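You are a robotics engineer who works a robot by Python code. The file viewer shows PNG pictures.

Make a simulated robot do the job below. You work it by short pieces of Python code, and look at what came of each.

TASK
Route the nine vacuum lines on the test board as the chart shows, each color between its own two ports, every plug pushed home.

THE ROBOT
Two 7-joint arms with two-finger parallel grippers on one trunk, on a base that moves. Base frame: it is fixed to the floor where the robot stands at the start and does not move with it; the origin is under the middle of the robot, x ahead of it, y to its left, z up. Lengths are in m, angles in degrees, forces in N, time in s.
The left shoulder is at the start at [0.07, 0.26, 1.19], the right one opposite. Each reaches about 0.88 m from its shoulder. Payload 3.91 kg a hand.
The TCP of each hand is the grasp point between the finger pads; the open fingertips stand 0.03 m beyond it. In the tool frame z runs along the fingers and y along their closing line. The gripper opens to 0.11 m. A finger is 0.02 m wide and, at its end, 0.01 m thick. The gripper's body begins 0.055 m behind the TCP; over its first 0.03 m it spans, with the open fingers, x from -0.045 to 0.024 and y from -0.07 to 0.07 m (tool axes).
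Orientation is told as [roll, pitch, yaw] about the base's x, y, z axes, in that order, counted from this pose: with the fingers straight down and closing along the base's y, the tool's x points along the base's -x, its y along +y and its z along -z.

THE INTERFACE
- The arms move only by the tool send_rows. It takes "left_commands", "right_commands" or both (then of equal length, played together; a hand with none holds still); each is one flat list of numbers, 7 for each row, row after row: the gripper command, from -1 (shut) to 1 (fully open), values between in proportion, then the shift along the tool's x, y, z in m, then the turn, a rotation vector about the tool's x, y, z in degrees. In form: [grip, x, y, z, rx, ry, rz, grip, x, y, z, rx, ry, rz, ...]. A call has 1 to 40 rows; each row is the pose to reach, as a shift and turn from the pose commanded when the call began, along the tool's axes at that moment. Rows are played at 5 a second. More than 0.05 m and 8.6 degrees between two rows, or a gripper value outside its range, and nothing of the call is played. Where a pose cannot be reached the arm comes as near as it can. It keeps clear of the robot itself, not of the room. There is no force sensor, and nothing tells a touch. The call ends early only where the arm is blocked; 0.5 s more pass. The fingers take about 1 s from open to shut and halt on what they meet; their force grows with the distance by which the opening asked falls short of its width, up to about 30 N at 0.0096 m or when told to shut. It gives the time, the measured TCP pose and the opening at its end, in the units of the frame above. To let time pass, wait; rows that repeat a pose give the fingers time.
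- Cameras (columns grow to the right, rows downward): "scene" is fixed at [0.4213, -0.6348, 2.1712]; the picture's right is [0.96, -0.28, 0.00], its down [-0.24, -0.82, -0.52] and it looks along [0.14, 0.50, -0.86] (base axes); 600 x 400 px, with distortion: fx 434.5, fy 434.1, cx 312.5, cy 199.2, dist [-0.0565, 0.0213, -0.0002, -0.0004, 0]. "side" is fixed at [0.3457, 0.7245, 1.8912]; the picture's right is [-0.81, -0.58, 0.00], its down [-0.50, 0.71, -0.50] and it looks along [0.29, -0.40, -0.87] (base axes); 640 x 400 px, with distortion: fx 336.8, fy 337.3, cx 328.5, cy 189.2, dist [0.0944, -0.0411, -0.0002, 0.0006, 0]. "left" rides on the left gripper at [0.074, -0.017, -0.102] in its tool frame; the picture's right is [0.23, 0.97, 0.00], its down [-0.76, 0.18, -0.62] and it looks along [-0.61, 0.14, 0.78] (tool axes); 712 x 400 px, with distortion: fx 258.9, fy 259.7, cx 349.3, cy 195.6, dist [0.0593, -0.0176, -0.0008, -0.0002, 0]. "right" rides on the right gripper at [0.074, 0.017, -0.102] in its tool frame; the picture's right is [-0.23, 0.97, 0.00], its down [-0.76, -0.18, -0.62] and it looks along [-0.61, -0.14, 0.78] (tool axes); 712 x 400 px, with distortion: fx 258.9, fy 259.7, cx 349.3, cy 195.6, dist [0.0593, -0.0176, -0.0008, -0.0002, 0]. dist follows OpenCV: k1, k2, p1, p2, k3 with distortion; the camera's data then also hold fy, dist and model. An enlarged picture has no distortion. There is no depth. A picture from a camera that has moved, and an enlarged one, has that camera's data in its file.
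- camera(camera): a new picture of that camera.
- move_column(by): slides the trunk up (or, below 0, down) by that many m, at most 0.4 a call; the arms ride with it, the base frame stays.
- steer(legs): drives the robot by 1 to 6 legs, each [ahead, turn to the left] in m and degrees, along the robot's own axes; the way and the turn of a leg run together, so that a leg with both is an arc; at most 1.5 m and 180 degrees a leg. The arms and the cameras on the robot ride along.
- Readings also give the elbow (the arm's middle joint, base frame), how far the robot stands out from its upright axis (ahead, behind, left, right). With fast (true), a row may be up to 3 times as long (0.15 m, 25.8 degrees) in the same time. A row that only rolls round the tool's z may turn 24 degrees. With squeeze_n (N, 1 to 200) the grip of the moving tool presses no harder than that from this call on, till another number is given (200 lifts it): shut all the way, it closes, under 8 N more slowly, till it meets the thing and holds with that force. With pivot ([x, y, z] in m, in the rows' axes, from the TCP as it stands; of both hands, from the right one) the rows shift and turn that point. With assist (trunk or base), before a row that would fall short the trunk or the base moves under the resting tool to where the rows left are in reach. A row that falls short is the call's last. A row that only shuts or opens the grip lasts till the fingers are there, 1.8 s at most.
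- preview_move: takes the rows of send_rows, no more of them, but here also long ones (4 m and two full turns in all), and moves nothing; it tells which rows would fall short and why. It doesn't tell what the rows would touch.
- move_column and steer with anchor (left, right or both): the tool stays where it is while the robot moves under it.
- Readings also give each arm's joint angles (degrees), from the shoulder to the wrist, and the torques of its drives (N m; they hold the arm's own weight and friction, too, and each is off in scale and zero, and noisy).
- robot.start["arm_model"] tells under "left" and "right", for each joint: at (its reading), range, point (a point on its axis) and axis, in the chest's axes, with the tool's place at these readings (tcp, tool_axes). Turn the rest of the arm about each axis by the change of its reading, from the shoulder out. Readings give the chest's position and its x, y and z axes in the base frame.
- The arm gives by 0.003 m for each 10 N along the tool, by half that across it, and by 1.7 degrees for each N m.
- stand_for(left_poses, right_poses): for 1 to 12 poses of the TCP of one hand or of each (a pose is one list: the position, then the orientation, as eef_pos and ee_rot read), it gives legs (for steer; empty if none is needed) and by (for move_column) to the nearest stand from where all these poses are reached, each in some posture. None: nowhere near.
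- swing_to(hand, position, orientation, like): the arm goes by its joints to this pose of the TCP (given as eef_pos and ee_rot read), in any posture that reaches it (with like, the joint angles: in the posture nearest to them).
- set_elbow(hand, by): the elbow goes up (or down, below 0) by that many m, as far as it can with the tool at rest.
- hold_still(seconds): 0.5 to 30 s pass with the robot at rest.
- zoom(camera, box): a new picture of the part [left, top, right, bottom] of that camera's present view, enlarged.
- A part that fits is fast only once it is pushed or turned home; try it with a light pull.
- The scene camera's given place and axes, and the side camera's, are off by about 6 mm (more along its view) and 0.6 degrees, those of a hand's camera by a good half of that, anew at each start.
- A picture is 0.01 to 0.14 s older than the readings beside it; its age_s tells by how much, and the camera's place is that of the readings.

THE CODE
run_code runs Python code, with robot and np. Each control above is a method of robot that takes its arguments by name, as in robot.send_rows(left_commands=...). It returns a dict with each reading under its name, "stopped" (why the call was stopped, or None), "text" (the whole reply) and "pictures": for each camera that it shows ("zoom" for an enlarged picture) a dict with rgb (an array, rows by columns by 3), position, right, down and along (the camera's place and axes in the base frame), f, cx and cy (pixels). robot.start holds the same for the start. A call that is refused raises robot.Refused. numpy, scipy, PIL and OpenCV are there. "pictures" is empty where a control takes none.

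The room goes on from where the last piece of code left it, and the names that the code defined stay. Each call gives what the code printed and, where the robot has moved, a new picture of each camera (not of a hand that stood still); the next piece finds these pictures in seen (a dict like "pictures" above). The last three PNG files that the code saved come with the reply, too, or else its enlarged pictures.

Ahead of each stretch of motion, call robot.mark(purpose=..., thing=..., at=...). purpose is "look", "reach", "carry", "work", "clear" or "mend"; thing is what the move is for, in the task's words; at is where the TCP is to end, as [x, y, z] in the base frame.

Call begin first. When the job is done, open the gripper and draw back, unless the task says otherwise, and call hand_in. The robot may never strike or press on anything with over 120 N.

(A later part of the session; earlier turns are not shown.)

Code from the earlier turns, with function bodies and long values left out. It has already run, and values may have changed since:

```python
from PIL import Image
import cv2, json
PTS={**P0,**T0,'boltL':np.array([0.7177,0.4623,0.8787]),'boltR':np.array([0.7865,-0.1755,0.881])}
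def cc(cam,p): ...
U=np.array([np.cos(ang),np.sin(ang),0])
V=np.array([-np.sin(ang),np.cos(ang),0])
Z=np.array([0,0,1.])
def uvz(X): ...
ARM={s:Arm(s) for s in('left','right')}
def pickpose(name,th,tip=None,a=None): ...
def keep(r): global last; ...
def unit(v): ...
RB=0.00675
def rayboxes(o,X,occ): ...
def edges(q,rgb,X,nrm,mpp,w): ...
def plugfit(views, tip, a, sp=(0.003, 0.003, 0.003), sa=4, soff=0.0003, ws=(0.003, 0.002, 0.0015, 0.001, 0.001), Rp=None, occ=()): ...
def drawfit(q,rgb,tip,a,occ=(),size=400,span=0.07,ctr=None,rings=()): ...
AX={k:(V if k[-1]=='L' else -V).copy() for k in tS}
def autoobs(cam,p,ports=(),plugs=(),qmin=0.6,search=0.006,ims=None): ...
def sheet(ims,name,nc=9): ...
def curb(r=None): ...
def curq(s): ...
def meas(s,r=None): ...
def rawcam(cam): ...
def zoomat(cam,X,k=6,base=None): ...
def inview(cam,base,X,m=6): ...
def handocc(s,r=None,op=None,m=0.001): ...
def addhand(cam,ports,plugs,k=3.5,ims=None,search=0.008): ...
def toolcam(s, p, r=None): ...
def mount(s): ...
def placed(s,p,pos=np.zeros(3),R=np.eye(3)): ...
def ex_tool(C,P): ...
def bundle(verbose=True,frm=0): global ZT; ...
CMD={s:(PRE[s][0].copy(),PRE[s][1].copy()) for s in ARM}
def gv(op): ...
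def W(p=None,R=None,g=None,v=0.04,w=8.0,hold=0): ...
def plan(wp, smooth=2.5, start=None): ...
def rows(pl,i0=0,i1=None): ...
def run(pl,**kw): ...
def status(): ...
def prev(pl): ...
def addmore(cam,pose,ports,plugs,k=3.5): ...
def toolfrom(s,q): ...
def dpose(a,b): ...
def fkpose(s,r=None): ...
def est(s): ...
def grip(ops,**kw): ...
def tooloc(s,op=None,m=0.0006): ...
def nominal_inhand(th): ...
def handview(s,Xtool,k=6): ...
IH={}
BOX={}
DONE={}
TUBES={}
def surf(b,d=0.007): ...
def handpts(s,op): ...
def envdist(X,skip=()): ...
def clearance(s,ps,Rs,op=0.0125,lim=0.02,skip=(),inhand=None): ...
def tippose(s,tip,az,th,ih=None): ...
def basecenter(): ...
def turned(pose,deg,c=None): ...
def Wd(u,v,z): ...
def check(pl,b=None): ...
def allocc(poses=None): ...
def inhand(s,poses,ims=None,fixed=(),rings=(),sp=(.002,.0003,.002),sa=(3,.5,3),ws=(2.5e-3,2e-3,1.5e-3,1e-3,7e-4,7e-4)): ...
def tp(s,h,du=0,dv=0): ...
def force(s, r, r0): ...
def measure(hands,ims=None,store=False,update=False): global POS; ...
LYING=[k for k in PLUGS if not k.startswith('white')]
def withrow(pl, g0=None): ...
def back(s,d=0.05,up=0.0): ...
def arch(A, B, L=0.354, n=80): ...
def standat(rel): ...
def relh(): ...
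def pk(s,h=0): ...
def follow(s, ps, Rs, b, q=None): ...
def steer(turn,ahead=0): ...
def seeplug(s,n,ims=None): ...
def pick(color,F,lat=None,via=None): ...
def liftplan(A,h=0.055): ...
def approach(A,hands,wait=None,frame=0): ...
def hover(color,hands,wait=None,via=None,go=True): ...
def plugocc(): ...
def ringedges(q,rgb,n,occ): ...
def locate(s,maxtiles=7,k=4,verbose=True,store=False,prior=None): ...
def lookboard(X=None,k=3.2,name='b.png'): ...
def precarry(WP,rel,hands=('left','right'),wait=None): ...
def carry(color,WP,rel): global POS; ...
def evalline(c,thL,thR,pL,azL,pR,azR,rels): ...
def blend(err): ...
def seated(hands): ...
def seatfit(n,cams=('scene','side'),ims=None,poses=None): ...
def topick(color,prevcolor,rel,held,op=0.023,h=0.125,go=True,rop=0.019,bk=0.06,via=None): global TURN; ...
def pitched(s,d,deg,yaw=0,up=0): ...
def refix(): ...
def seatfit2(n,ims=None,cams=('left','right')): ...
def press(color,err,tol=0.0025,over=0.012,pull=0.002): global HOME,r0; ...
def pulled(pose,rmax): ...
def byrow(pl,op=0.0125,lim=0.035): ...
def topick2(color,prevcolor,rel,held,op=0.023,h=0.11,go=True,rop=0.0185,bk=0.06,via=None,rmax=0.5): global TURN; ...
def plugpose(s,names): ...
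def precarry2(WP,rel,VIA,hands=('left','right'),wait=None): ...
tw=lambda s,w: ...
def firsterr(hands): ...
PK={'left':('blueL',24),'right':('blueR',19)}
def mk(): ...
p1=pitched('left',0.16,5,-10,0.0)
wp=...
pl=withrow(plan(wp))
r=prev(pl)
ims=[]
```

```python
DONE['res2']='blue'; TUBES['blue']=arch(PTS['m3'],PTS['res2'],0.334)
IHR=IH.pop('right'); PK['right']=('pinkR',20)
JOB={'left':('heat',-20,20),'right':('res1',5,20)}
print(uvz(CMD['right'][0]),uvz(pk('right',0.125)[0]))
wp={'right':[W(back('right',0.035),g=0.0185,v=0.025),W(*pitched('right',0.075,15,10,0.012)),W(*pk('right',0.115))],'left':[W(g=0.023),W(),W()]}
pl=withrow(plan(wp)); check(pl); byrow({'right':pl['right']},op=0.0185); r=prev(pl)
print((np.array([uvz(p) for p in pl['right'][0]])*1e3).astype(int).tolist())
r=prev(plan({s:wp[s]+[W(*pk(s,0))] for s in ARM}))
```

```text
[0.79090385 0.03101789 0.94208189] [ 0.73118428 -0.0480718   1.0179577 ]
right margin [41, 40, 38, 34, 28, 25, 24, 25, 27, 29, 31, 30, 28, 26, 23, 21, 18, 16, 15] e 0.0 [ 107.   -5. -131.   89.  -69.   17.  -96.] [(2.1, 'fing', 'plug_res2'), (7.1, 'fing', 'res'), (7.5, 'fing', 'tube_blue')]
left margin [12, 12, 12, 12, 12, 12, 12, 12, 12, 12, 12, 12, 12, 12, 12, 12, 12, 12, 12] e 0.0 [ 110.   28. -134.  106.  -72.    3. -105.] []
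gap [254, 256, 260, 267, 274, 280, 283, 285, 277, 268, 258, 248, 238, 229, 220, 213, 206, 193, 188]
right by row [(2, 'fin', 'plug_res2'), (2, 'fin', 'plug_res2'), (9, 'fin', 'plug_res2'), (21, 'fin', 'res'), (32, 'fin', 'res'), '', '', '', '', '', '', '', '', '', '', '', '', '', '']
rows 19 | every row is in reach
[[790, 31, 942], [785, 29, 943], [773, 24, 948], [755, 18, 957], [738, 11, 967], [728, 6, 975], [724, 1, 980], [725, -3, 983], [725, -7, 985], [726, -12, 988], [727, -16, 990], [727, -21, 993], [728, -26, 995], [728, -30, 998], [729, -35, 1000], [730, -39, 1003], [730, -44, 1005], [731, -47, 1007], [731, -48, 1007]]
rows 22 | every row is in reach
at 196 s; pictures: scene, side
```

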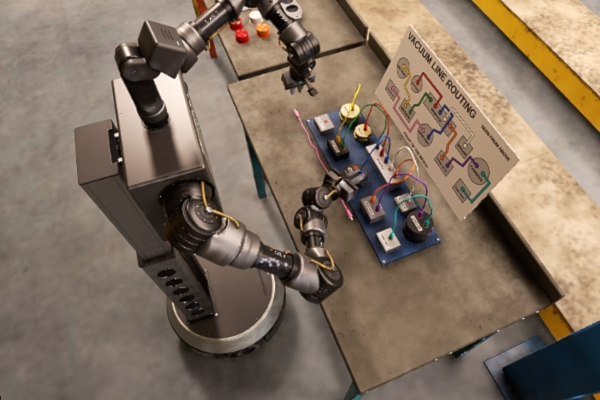

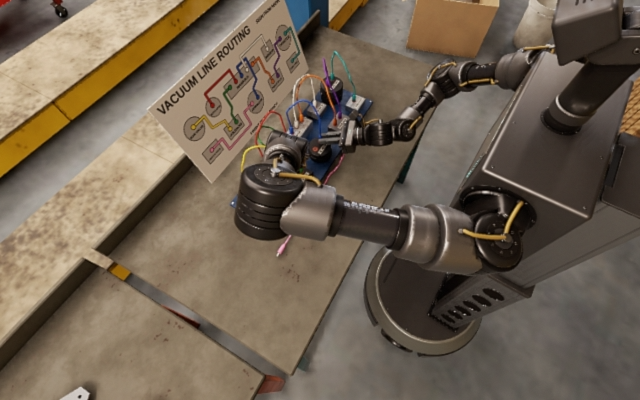

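```python
pl=withrow(plan({'right':wp['right']})); r=prev(pl); assert 'every row' in r['text']
robot.mark(purpose='reach',thing='pink vacuum line',at=pk('right',0.115)[0].round(3).tolist())
run(pl)
F=refix()
s='right'; base=placed(s,rawcam(s),*CMD[s]); z=placed(s,zoomat(s,PTS['pinkR']+0.035*V+0.008*U,6,base),*CMD[s]); Image.fromarray(z['rgb']).resize((1424,800),Image.LANCZOS).save('b.png'); ZP=z
print(uvz(z['position']),BOX['board'])
```

```text
rows 19 | every row is in reach
l t 200.1 uvz [0.7295 0.4238 1.0174] err [-0.4  0.1 -0.4] [-0.2  0.1 -0. ] op 0.0182 q [109, 29, -132, 106, -74, 2, -106] tq [26.1, -2.19, 4.82, -2.91, -0.96, -0.05, -0.03]
r t 200.1 uvz [ 0.7315 -0.0466  1.0078] err [ 0.3  1.4 -0.2] [ 0.  -0.   0.3] op 0.018 q [104, -2, -125, 88, -75, 13, -98] tq [22.85, 1.55, 5.14, -2.07, -0.87, 0.07, 0.09]
chest z 1.3061
 locate left {} rms None vis-est [0. 0. 0.] vis-cmd [-0.33 -0.59  0.13] [-0.15  0.12  0.01]
 locate right {'pur1': 26, 'pur2': 21, 'tank': 24, 'sen': 30} rms 0.11 vis-est [ 0.75 -0.32  0.97] vis-cmd [ 0.24 -0.1   0.46] [ 0.02 -0.02  0.19]
 see left pinkL d [-0.57  0.05 -0.  ] yaw 0.5 q 0.86 est-cmd [-0. -0.  0.]
 see right pinkR d [-0.48  0.14 -0.  ] yaw -0.0 q 0.99 est-cmd [-0.75  0.32 -0.97]
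[0.74799998 0.05587086 1.07863629] [[ 0.748      -0.275       0.86002264]
 [ 0.968       0.39        0.86802264]]
at 200 s; pictures: scene, right, side, a.png, b.png
```

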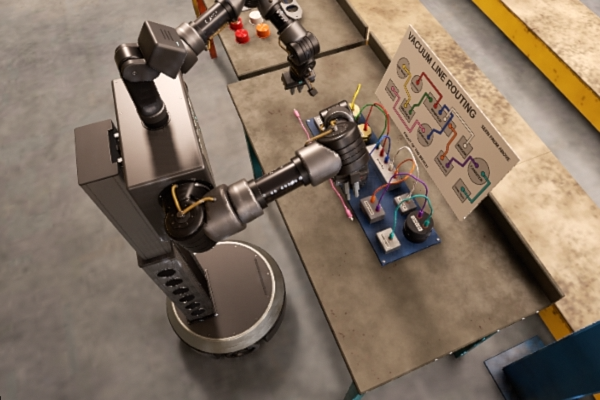

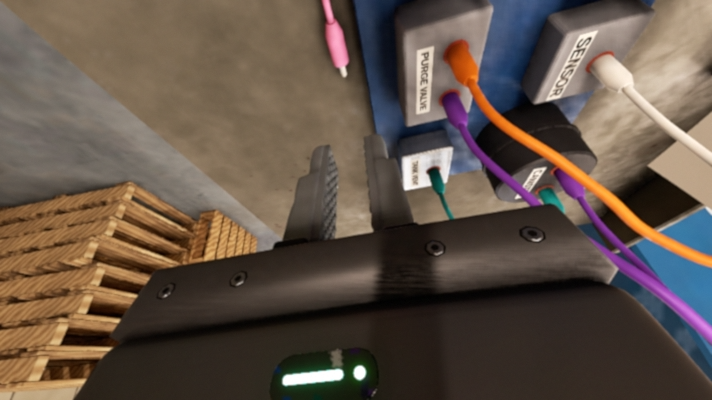

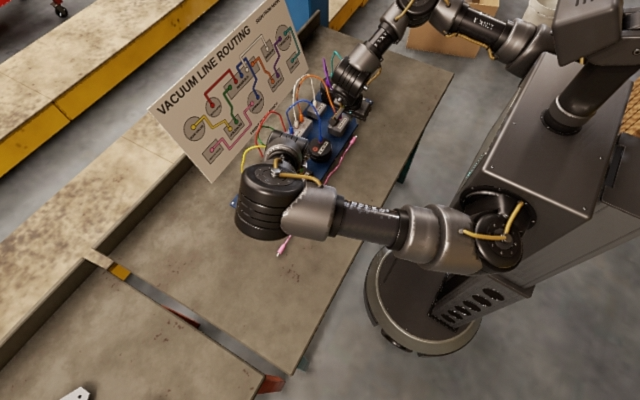

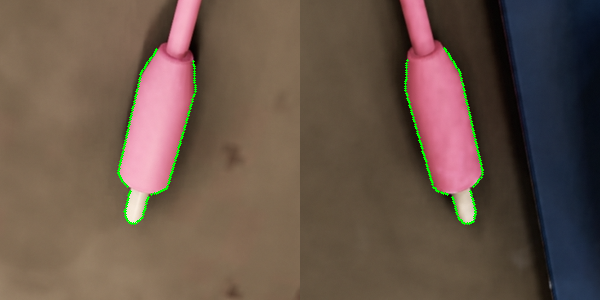

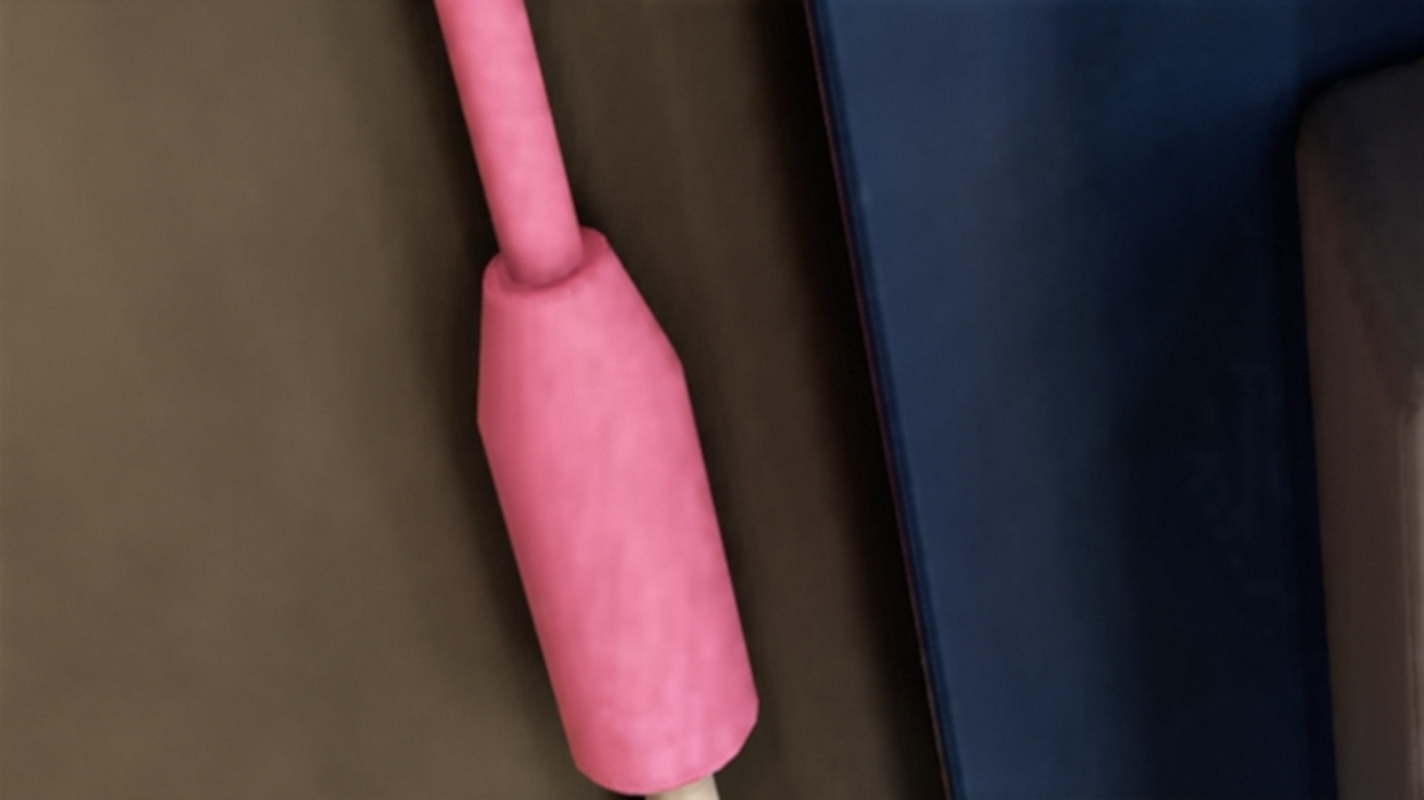

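```python
q=cc('right',ZP)
def hit(q,px,py,z0):
    d=np.array(q['along'])+np.array(q['right'])*(px-q['cx'])/q['f']+np.array(q['down'])*(py-q['cy'])/q['f']; o=np.array(q['position']); return o+d*(z0-o[2])/d[2]
print(q.keys(), ZP['rgb'].shape)
for px,py in [(806,0),(876,400),(944,780)]:
    print([ (uvz(hit(q,px/2-0.25,py/2-0.25,z0))*1e3).round(1) for z0 in (0.860,0.868)])
for px,py in [(478,430),(686,380),(570,750),(757,705)]:
    print('plug',(uvz(hit(q,px/2-0.25,py/2-0.25,0.8666))*1e3).round(1))
print(uvz(F['right']['tip']),RB)
```

```text
dict_keys(['position', 'right', 'down', 'along', 'f', 'cx', 'cy', 'age_s', 'rgb']) (398, 712, 3)
[array([749.5, -32.8, 860. ]), array([749.4, -29.6, 868. ])]
[array([749.4, -56.8, 860. ]), array([749.3, -52.7, 868. ])]
[array([749.4, -84.7, 860. ]), array([749.3, -79.6, 868. ])]
plug [723.8 -48.6 866.6]
plug [737.6 -49.  866.6]
plug [723.8 -71.2 866.6]
plug [737.4 -71.5 866.6]
[ 0.73078863 -0.08417884  0.86664668] 0.00675
at 200 s; pictures: none, as the robot has not moved
```

```python
BOX['board'][0,0]=0.7494
T={}
for s in ARM:
    n,th=PK[s]; a=unit(0.5*F[s]['a']+0.5*AX[n]); T[s]=pickpose(n,th,tip=F[s]['tip'],a=a)
T['right']=(T['right'][0]-0.0024*U,T['right'][1])
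plp=plan({'left':[W(T['left'][0]+0.03*Z,T['left'][1],g=0.023),W(*T['left'],v=0.011)],'right':[W(T['right'][0]+0.03*Z,T['right'][1]),W(*T['right'],v=0.011)]},smooth=2.0)
check(plp); r=prev(plp)
for az in (0,5,10):
    JOB['right']=('res1',az,20)
    IH['right']=nominal_inhand(20); print(az,clearance('right',*tp('right',-0.0126),op=0.0185,lim=0.04)); IH.clear()
JOB['right']=('res1',0,20)
WP={'left':(0.735,0.385,0.975,-22),'right':(0.73,0.02,0.985,15)}
print(precarry(WP,None))
```

```text
left margin [12, 13, 14, 14, 15, 15, 15, 15] e 0.0 [  91.   28. -131.   94.  -69.   -8. -110.] [(1.3, 'fing', 'table')]
right margin [15, 15, 15, 15, 15, 14, 14, 14] e 0.0 [  90.   -6. -131.   77.  -70.    6. -100.] [(1.5, 'fing', 'table'), (2.3, 'fing', 'board')]
gap [188, 189, 189, 188, 188, 188, 188, 188]
rows 8 | every row is in reach
0 [(4.2, 'fing', 'res'), (12.4, 'fing', 'plug_res2'), (16.9, 'fing', 'tube_blue'), (38.2, 'body', 'res')]
5 [(4.2, 'fing', 'res'), (10.2, 'fing', 'plug_res2'), (14.7, 'fing', 'tube_blue'), (36.8, 'body', 'res')]
10 [(4.2, 'fing', 'res'), (8.1, 'fing', 'plug_res2'), (12.6, 'fing', 'tube_blue'), (35.5, 'body', 'res')]
rows 27 | right hand would fall short: row 19 (row 19: the arm can't take that pose from this posture; short by 0.003 m and 3.0 degrees; another posture of the arm reaches the last pose; with assist the robot looks for a place from which the rows are in reach)
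left [12, 13, 14, 14, 15, 14, 15, 17, 20, 23, 26, 27, 24, 22, 20, 18, 17, 16, 15, 15, 17, 21, 26, 30, 34, 36, 38] [  39.   52.  -91.  106.   35.  -31. -125.]
right [15, 15, 15, 15, 15, 15, 17, 19, 22, 24, 26, 27, 29, 26, 23, 21, 19, 7, 6, 18, 22, 24, 24, 26, 26, 24, 23] [  74.    0. -123.   91.  -29.  -86.  -30.]
gap [188, 189, 188, 188, 188, 192, 209, 220, 234, 251, 268, 287, 306, 325, 343, 354, 347, 339, 330, 315, 283, 236, 192, 168, 163, 163, 163]
left [(4.7, 'fing', 'heat')]
right [(4.2, 'fing', 'res'), (9.7, 'fing', 'plug_res2'), (15.1, 'fing', 'tube_blue')]
False
at 200 s; pictures: scene, side
```

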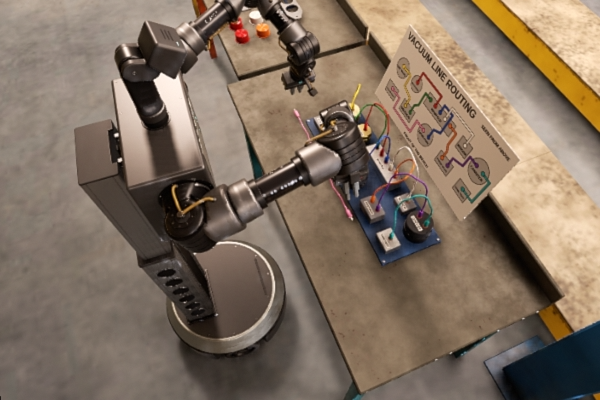

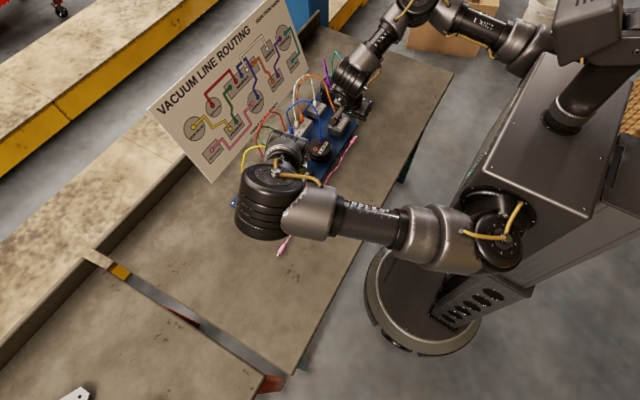

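```python
JOB['right']=('res1',8,20)
WP={'left':(0.74,0.375,0.975,-24),'right':(0.75,0.035,0.98,27)}
print(precarry(WP,None))
```

```text
rows 27 | every row is in reach
left [12, 13, 14, 14, 15, 14, 15, 17, 19, 22, 25, 28, 25, 23, 21, 19, 18, 17, 16, 16, 18, 21, 26, 30, 34, 36, 38] [  39.   52.  -91.  106.   35.  -31. -125.]
right [15, 15, 15, 15, 14, 15, 16, 19, 21, 24, 26, 29, 31, 31, 28, 26, 24, 22, 21, 22, 25, 24, 17, 16, 20, 22, 23] [  49.   10. -105.   90.   61.  -61. -140.]
gap [188, 189, 188, 188, 188, 190, 207, 216, 229, 244, 261, 278, 297, 316, 334, 347, 338, 330, 322, 313, 291, 246, 203, 181, 178, 178, 178]
left [(4.7, 'fing', 'heat')]
right [(4.2, 'fing', 'res'), (6.7, 'fing', 'plug_res2'), (11.1, 'fing', 'tube_blue')]
True
at 200 s; pictures: scene, side
```

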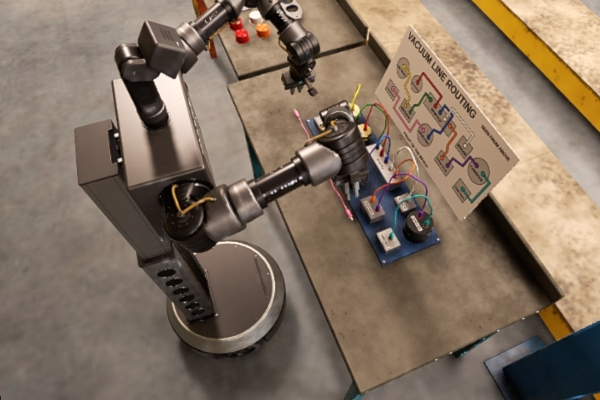

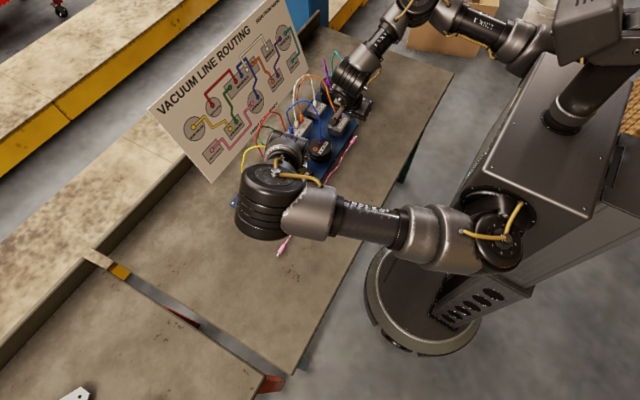

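```python
robot.mark(purpose='reach',thing='pink vacuum line',at=T['left'][0].round(3).tolist())
r0=last; run(plp); print([force(s,last,r0) for s in ARM])
s='right'; base=rawcam(s); z=zoomat(s,PTS['pinkR']+0.03*V+0.005*U,2.5,placed(s,base,*CMD[s])); Image.fromarray(z['rgb']).save('a.png')
Image.fromarray(zoomat('scene',PTS['pinkR']+0.03*V,6)['rgb']).save('b.png')
```

```text
l t 202.1 uvz [0.7311 0.4247 0.8928] err [ 1.6  0.8 -0. ] [ 0.4  0.  -0.2] op 0.0231 q [92, 27, -132, 94, -68, -8, -110] tq [27.98, -0.42, 4.59, -1.3, -0.98, -0.11, 0.01]
r t 202.1 uvz [ 0.7275 -0.0487  0.8921] err [-0.8 -0.7 -0.9] [ 0.  -0.1  0.1] op 0.018 q [90, -6, -132, 77, -69, 6, -100] tq [22.75, 0.94, 4.29, -2.04, -0.75, 0.21, -0.03]
chest z 1.3097
[array([-0.2, -0.3,  1.7]), array([-0.4, -0.1, -1.4])]
at 203 s; pictures: scene, right, left, side, a.png, b.png
```

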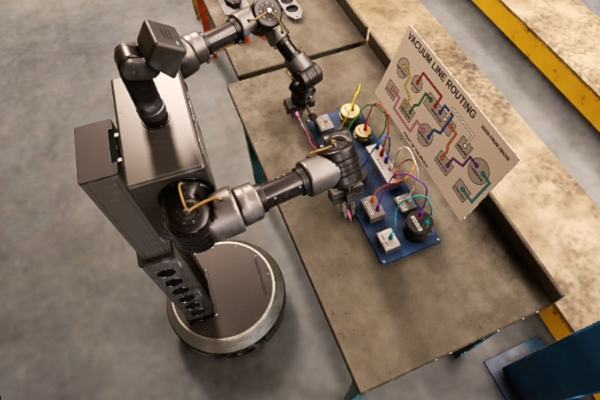

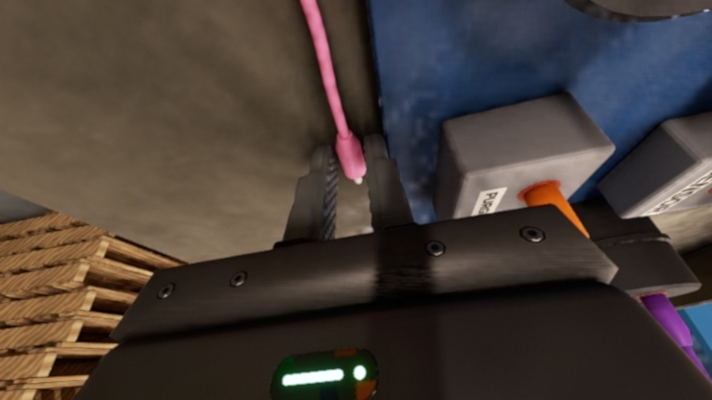

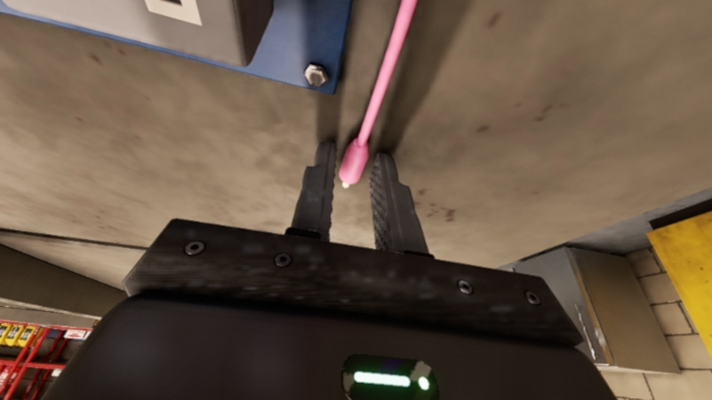

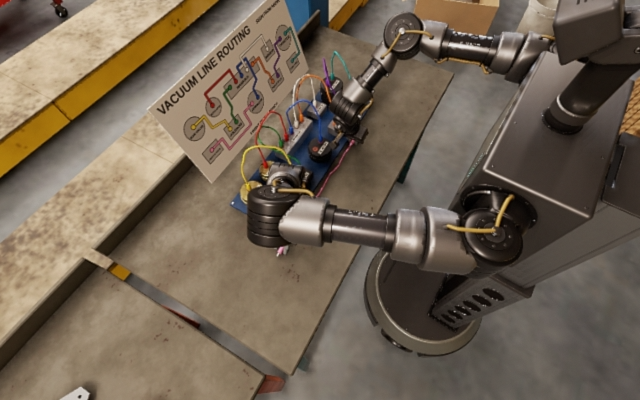

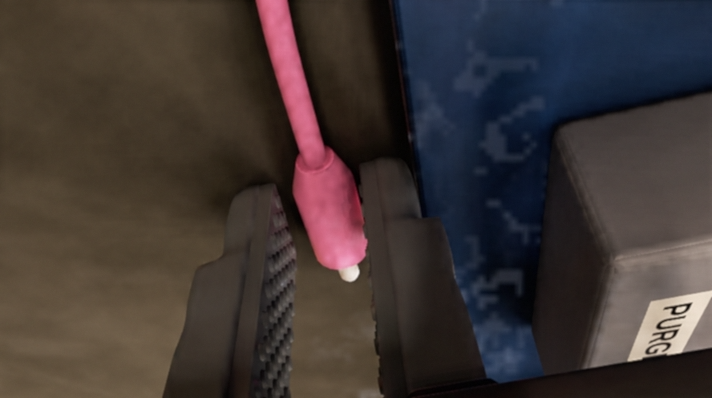

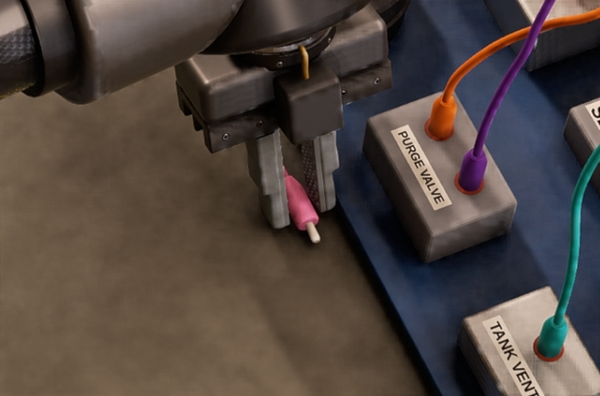

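```python
run({s:(CMD[s][0][None],CMD[s][1][None],np.array([-1.0])) for s in ARM})
for s in ARM: assert 0.0105<last[s+'_opening']<0.0135,'bad grasp'; IH[s]=nominal_inhand(PK[s][1]); LYING.remove(PK[s][0])
A={s:tw(s,WP[s]) for s in ARM}; pl=liftplan(A); check(pl); byrow(pl); r=prev(pl)
```

```text
l t 203.5 uvz [0.7314 0.425  0.8928] err [ 1.9  1.2 -0. ] [0.4 0.1 0. ] op 0.0122 q [92, 27, -132, 94, -68, -8, -109] tq [27.93, -0.17, 4.47, -1.54, -0.96, -0.14, 0.0]
r t 203.5 uvz [ 0.7278 -0.0484  0.8917] err [-0.5 -0.5 -1.3] [-0.  -0.  -0.3] op 0.0124 q [90, -6, -132, 77, -69, 6, -100] tq [23.23, 0.24, 4.41, -1.48, -0.7, 0.13, 0.01]
chest z 1.3098
left margin [15, 15, 14, 15, 17, 20, 23, 26, 27, 25, 23, 21, 19, 18, 17, 16, 16, 16, 16] e 0.0 [  51.   71. -103.  128.   36.  -31. -125.] [(5.0, 'plug', 'table'), (6.6, 'fing', 'table')]
right margin [14, 15, 15, 17, 19, 22, 24, 27, 29, 32, 30, 28, 26, 24, 22, 22, 22, 22, 22] e 0.0 [  53.   32. -101.  122.   41.  -55. -138.] [(5.1, 'plug', 'table'), (5.3, 'fing', 'board'), (6.7, 'fing', 'table'), (14.8, 'plug', 'board')]
gap [187, 185, 188, 201, 211, 225, 241, 258, 276, 295, 314, 333, 343, 336, 328, 321, 314, 310, 309]
span [423, 421, 417, 409, 399, 389, 379, 371, 363, 357, 352, 347, 344, 342, 340, 340, 339, 340, 340]
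left by row [(5, 'plu', 'table'), (19, 'plu', 'table'), '', '', '', '', '', '', '', '', '', '', '', '', '', '', '', '', '']
right by row [(5, 'plu', 'table'), (14, 'fin', 'board'), (30, 'fin', 'pur'), (33, 'fin', 'pur'), '', '', '', '', '', '', '', '', '', '', '', '', '', '', '']
rows 19 | every row is in reach
at 204 s; pictures: scene, right, left, side
```

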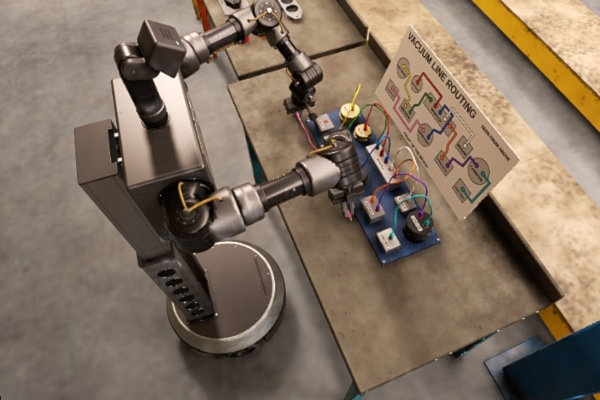

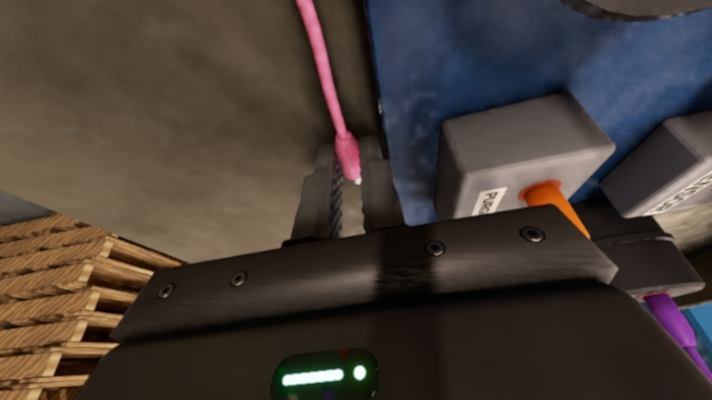

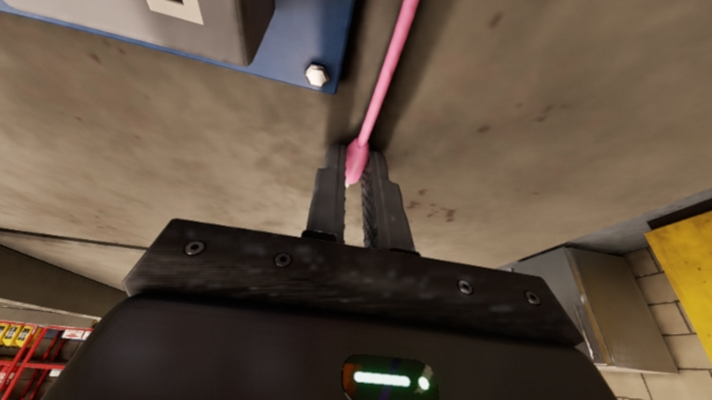

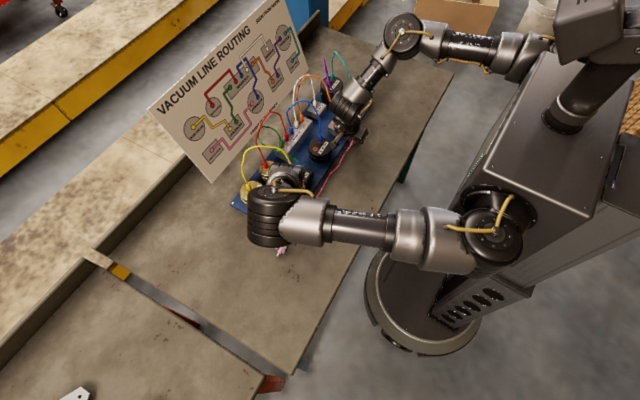

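```python
carry('pink',WP,None)
pl=hover('pink',['left','right'],go=False); byrow(pl)
```

```text
left margin [15, 15, 14, 15, 17, 20, 23, 26, 27, 25, 23, 21, 19, 18, 17, 16, 16, 16, 16] e 0.0 [  51.   71. -103.  128.   36.  -31. -125.] [(5.0, 'plug', 'table'), (6.6, 'fing', 'table')]
right margin [14, 15, 15, 17, 19, 22, 24, 27, 29, 32, 30, 28, 26, 24, 22, 22, 22, 22, 22] e 0.0 [  53.   32. -101.  122.   41.  -55. -138.] [(5.1, 'plug', 'table'), (5.3, 'fing', 'board'), (6.7, 'fing', 'table'), (14.8, 'plug', 'board')]
gap [187, 185, 188, 201, 211, 225, 241, 258, 276, 295, 314, 333, 343, 336, 328, 321, 314, 310, 309]
span [423, 421, 417, 409, 399, 389, 379, 371, 363, 357, 352, 347, 344, 342, 340, 340, 339, 340, 340]
rows 19 | every row is in reach
l t 208.0 uvz [0.7161 0.388  1.0114] err [0.1 2.3 0.2] [ 0.4 -0.1  0. ] op 0.0122 q [56, 71, -111, 128, 38, -31, -124] tq [13.97, 4.6, 5.42, 4.55, 2.09, 0.39, 0.03]
r t 208.0 uvz [0.7257 0.0223 1.0143] err [-0.9 -0.8 -1.9] [-0.1  0.1 -0. ] op 0.0123 q [59, 31, -109, 122, 46, -56, -136] tq [16.93, 1.63, 7.02, 3.93, 1.07, 0.82, 0.06]
chest z 1.3093
 locate left {'sol1': 13, 'sol2': 10, 'egr': 26, 'reg': 10, 'res1': 16, 'pur1': 25, 'pur2': 15, 'm1': 27, 'm2': 21, 'm3': 12, 'm4': 26, 'm5': 25, 'sen': 22} rms 0.16 vis-est [-0.23 -0.08 -0.38] vis-cmd [-0.04  1.36  0.18] [ 0.35 -0.03 -0.03]
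 locate right {'pur1': 17, 'sol2': 16, 'sol1': 13, 'm4': 26, 'm5': 28, 'm3': 24, 'm2': 26, 'm1': 24, 'reg': 27, 'sen': 19, 'heat': 60} rms 0.15 vis-est [ 0.19 -0.42 -0.02] vis-cmd [-0.32 -1.59 -0.17] [-0.16 -0.03 -0.02]
 inhand left tip [-24.84  -0.    38.5 ] d [ 0.22 -0.    1.38] th 19.9 ay -0.1 n [29, 196] q [1.   0.87] off [[0.0, 0.0], [-0.0, -0.03]] sd [0.1  0.19 0.11]
 inhand right tip [-24.42  -0.04  36.05] d [ 0.64 -0.04 -1.07] th 19.3 ay 0.2 n [36, 199] q [0.83 0.92] off [[-0.01, 0.02], [-0.0, -0.1]] sd [0.1  0.18 0.11]
left margin [17, 20, 24, 28, 31, 33, 33] e 0.0 [  46.   54.  -97.  111.   37.  -35. -123.] [(5.3, 'plug', 'heat')]
right margin [24, 28, 20, 16, 17, 18, 19] e 0.0 [  49.   10. -103.   93.   65.  -62. -146.] [(4.9, 'plug', 'res'), (13.7, 'fing', 'plug_res2'), (15.7, 'fing', 'tube_blue')]
gap [303, 273, 226, 193, 179, 178, 178]
span [333, 312, 280, 257, 247, 247, 247]
rows 7 | every row is in reach
left by row ['', '', '', (30, 'plu', 'heat'), (16, 'plu', 'heat'), (8, 'plu', 'heat'), (5, 'plu', 'heat')]
right by row ['', '', (18, 'fin', 'tube_blue'), (16, 'fin', 'tube_blue'), (15, 'fin', 'plug_res2'), (8, 'plu', 'res'), (5, 'plu', 'res')]
at 208 s; pictures: scene, right, left, side, a.png
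```

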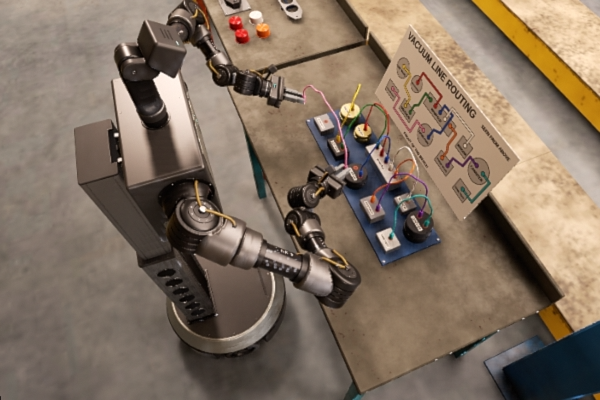

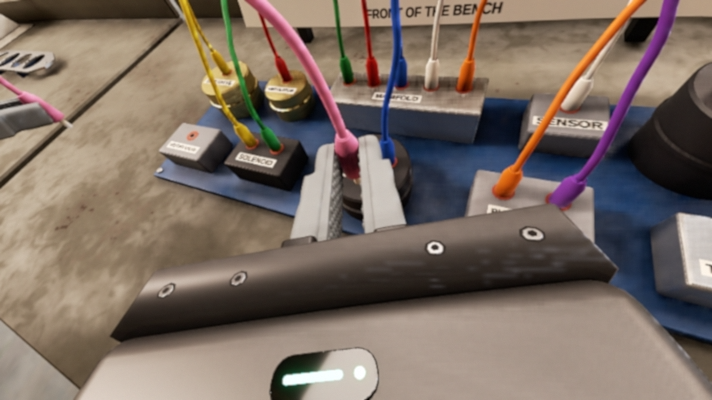

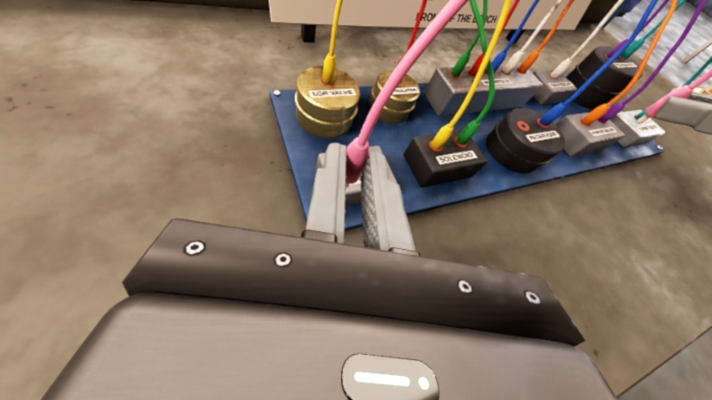

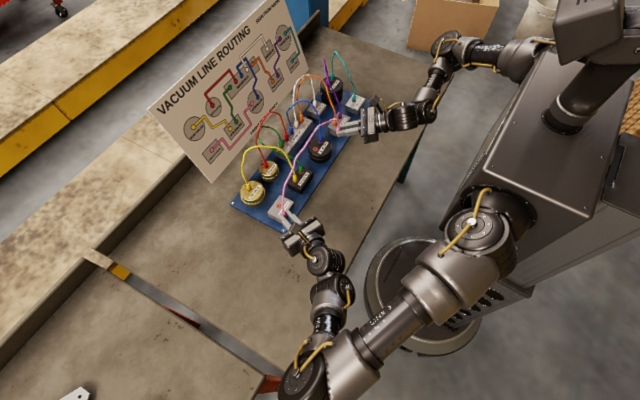

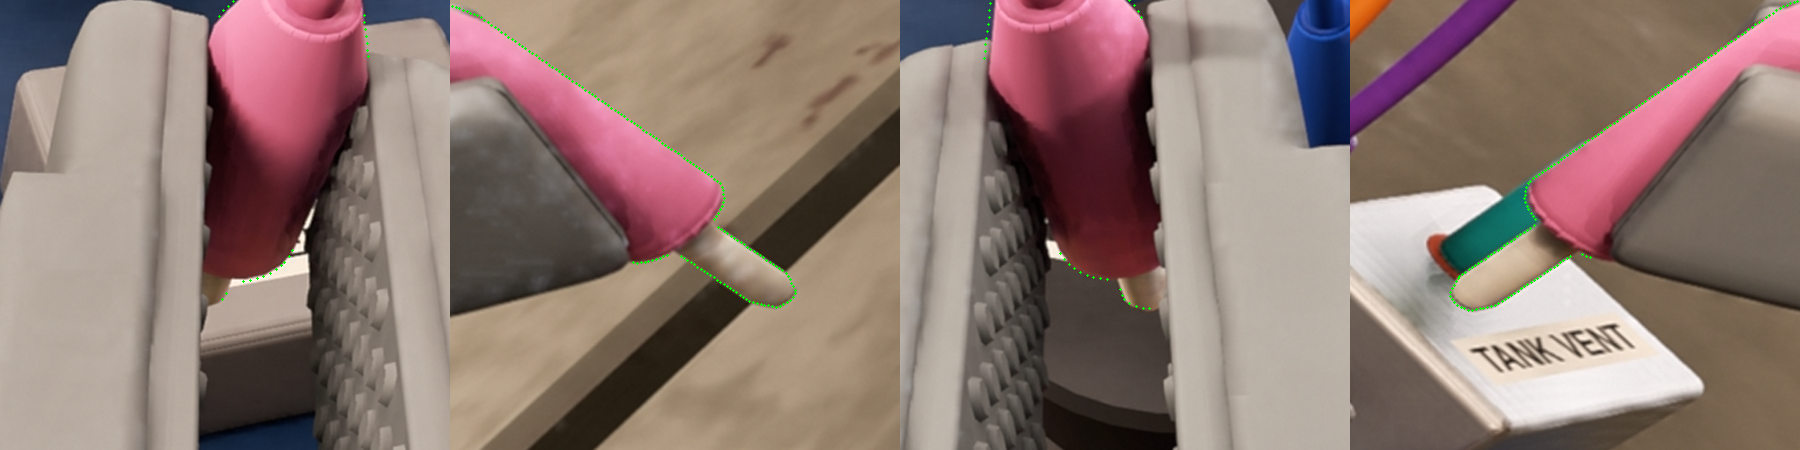

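```python
JOB['right']=('res1',11,20)
hover('pink',['left','right'])
ims=[]; err=measure(['left','right'],ims); sheet(ims,'a.png',4); print({s:(uvz(e)*1e3).round(2) for s,e in firsterr(['left','right']).items()})
```

```text
left margin [17, 20, 24, 28, 31, 33, 33] e 0.0 [  46.   54.  -97.  111.   37.  -35. -123.] [(5.3, 'plug', 'heat')]
right margin [24, 28, 25, 22, 23, 24, 25] e 0.0 [  51.   13. -105.   95.   59.  -61. -140.] [(4.9, 'plug', 'res'), (12.3, 'fing', 'plug_res2'), (14.6, 'fing', 'tube_blue')]
gap [303, 274, 229, 197, 184, 184, 184]
span [333, 312, 279, 256, 247, 247, 247]
rows 7 | every row is in reach
l t 209.9 uvz [0.7839 0.3343 0.9414] err [ 0.8  0.4 -1.3] [-0.1 -0.1  0.2] op 0.0122 q [53, 53, -109, 110, 42, -36, -120] tq [17.91, 3.53, 5.85, 3.7, 2.16, 0.41, 0.02]
r t 209.9 uvz [0.7907 0.074  0.9548] err [ 0.8  1.6 -1.4] [ 0.   0.1 -0.2] op 0.0123 q [51, 12, -105, 95, 59, -61, -140] tq [18.3, -1.58, 6.47, 3.83, 0.84, 0.87, -0.02]
chest z 1.3092
 locate left {'heat': 15, 'sol1': 23, 'sol2': 12, 'egr': 26, 'reg': 26, 'm1': 29, 'm2': 18, 'm3': 21, 'm4': 12, 'res1': 26, 'm5': 13, 'sen': 24} rms 0.21 vis-est [-0.24 -0.47  0.3 ] vis-cmd [ 0.05 -0.6  -0.55] [-0.17 -0.02  0.16]
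 locate right {'res1': 15, 'res2': 24, 'sol2': 25, 'sol1': 19, 'm3': 28, 'm2': 25, 'm4': 15, 'm1': 13, 'pur1': 29, 'm5': 26, 'reg': 25, 'sen': 26} rms 0.19 vis-est [ 0.18 -0.67  0.29] vis-cmd [ 0.28  1.16 -0.31] [-0.1   0.02 -0.16]
 inhand left tip [-2.498e+01 -2.000e-02  3.854e+01] d [-0.14 -0.02  0.04] th 20.2 ay -0.1 n [29, 161] q [0.76 0.75] off [[-0.0, -0.0], [-0.0, 0.02]] sd [0.12 0.19 0.16]
left tip-port mm [ 0.09 -0.61  4.34] tilt [ 0.34 -0.28]
 inhand right tip [-25.01   0.05  36.29] d [-0.59  0.08  0.24] th 19.3 ay 0.2 n [33, 152] q [0.97 0.84] off [[0.0, 0.01], [0.01, -0.04]] sd [0.11 0.16 0.13]
right tip-port mm [0.33 0.95 4.04] tilt [-0.01 -0.11]
{'left': array([ 0.09, -0.63,  4.49]), 'right': array([0.28, 1.03, 4.67])}
at 210 s; pictures: scene, right, left, side, a.png
```

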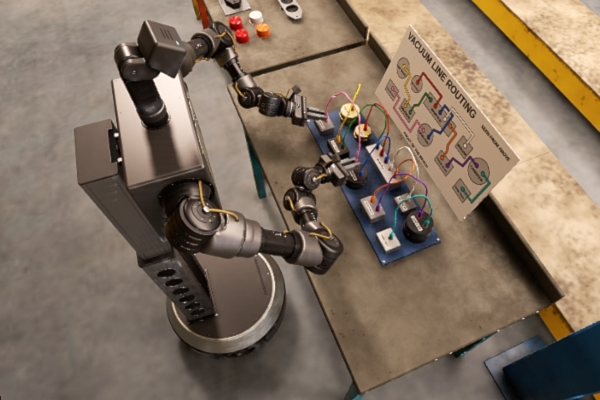

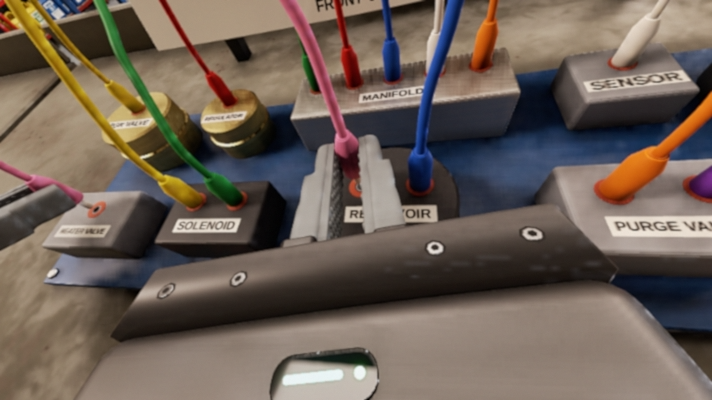

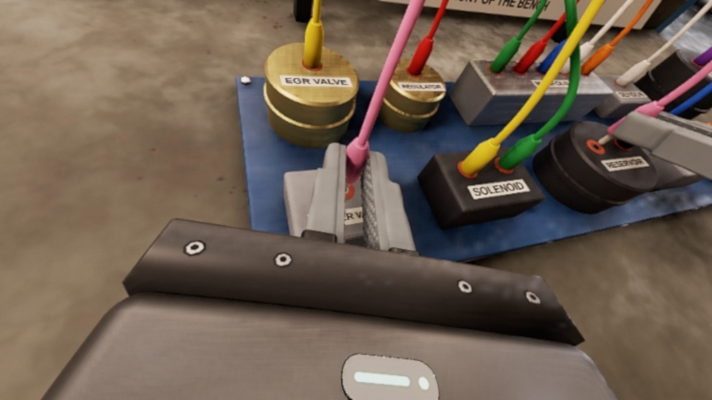

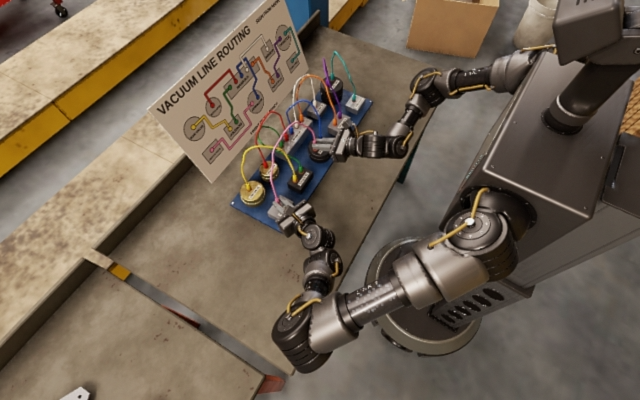

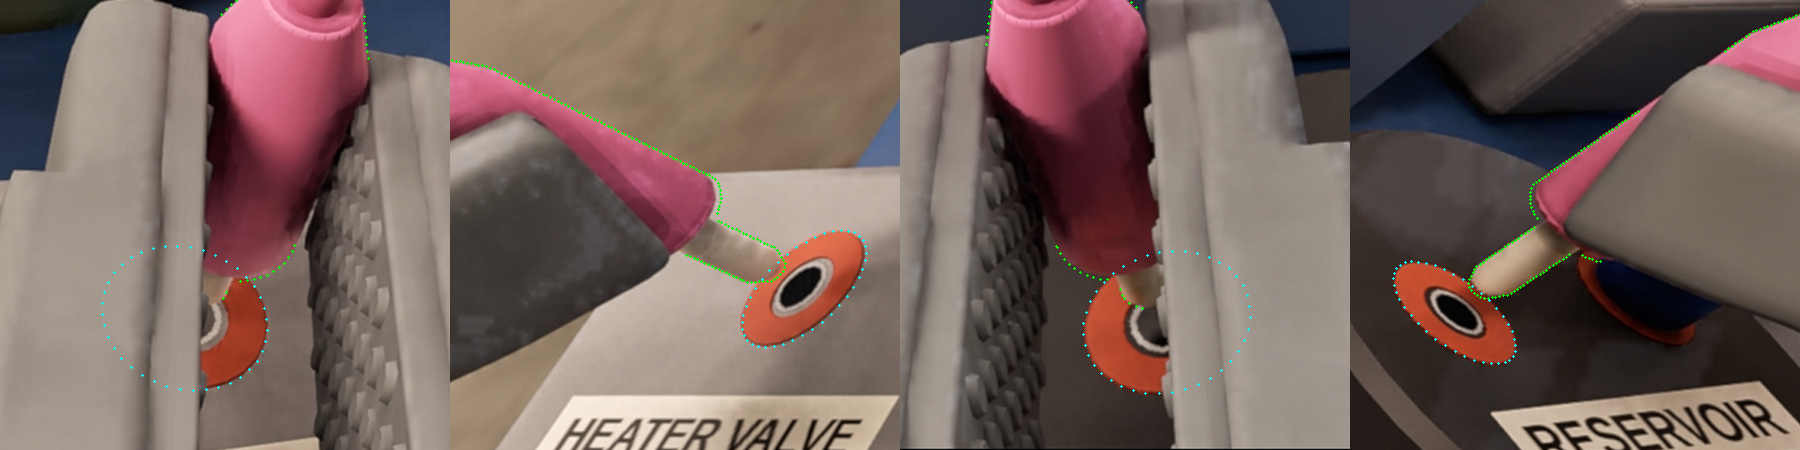

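```python
press('pink',firsterr(['left','right']))
ims=[]; measure(['left','right'],ims); seated(['left','right']); sheet(ims,'a.png',4)
```

```text
l t 211.9 uvz [0.7818 0.3341 0.9244] err [-1.1 -0.4 10.2] [-0.5 -1.5  0.3] op 0.0122 q [52, 51, -111, 106, 46, -33, -120] tq [5.37, 2.86, -1.67, 0.16, -3.62, -0.88, -0.02]
r t 211.9 uvz [0.7892 0.0721 0.9379] err [-0.4  0.7 10.3] [ 0.8 -1.3 -0.1] op 0.0123 q [49, 12, -105, 91, 59, -57, -138] tq [4.45, 1.21, -1.18, 0.83, -1.71, -2.25, 0.03]
chest z 1.3083
push force [array([  4.6,  -6.8, -25.7]), array([ -4.2,  -0.5, -19.8])]
l t 212.9 uvz [0.7832 0.3347 0.9255] err [ 0.3  0.1 -2.7] [-0.1  0.3 -0.1] op 0.0122 q [53, 52, -111, 108, 44, -35, -120] tq [21.27, 4.66, 7.39, 4.55, 3.57, 0.5, -0.04]
r t 212.9 uvz [0.7901 0.0733 0.9392] err [ 0.5  1.9 -2.4] [-0.1  0.2 -0. ] op 0.0123 q [50, 12, -105, 93, 58, -59, -139] tq [19.27, -0.55, 7.34, 3.54, 1.55, 0.87, -0.02]
chest z 1.3065
pull force [array([-2.2,  3. ,  6.6]), array([-1., -3.,  3.])]
 locate left {'sol1': 21, 'sol2': 13, 'egr': 26, 'reg': 22, 'm1': 28, 'm2': 17, 'm3': 23, 'sen': 25} rms 0.19 vis-est [ 0.28 -0.5   0.06] vis-cmd [ 0.35 -0.74 -2.46] [-0.06  0.4   0.02]
 locate right {'res2': 24, 'sol2': 26, 'sol1': 22, 'm3': 29, 'm2': 26, 'm4': 14, 'pur1': 29, 'm1': 14, 'm5': 26, 'reg': 27} rms 0.18 vis-est [ 0.18 -0.68 -0.27] vis-cmd [ 0.2   1.05 -2.24] [-0.12  0.26 -0.01]
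 inhand left tip [-2.497e+01 -2.000e-02  3.850e+01] d [-0.13 -0.02  0.01] th 20.1 ay -0.1 n [28, 161] q [0.93 0.67] off [[-0.0, -0.01], [-0.0, 0.04]] sd [0.14 0.21 0.14]
left tip-port mm [ -0.03  -0.11 -12.24] tilt [-0.2  -0.11]
 inhand right tip [-24.79   0.05  36.34] d [-0.37  0.08  0.29] th 19.4 ay 0.2 n [34, 152] q [0.85 0.59] off [[0.0, 0.0], [0.01, -0.02]] sd [0.13 0.2  0.13]
right tip-port mm [ -0.08  -0.11 -12.48] tilt [-0.17 -0.11]
left depth by first fit [  0.    -0.14 -12.12]
right depth by first fit [ -0.24  -0.06 -12.04]
at 213 s; pictures: scene, right, left, side, a.png
```

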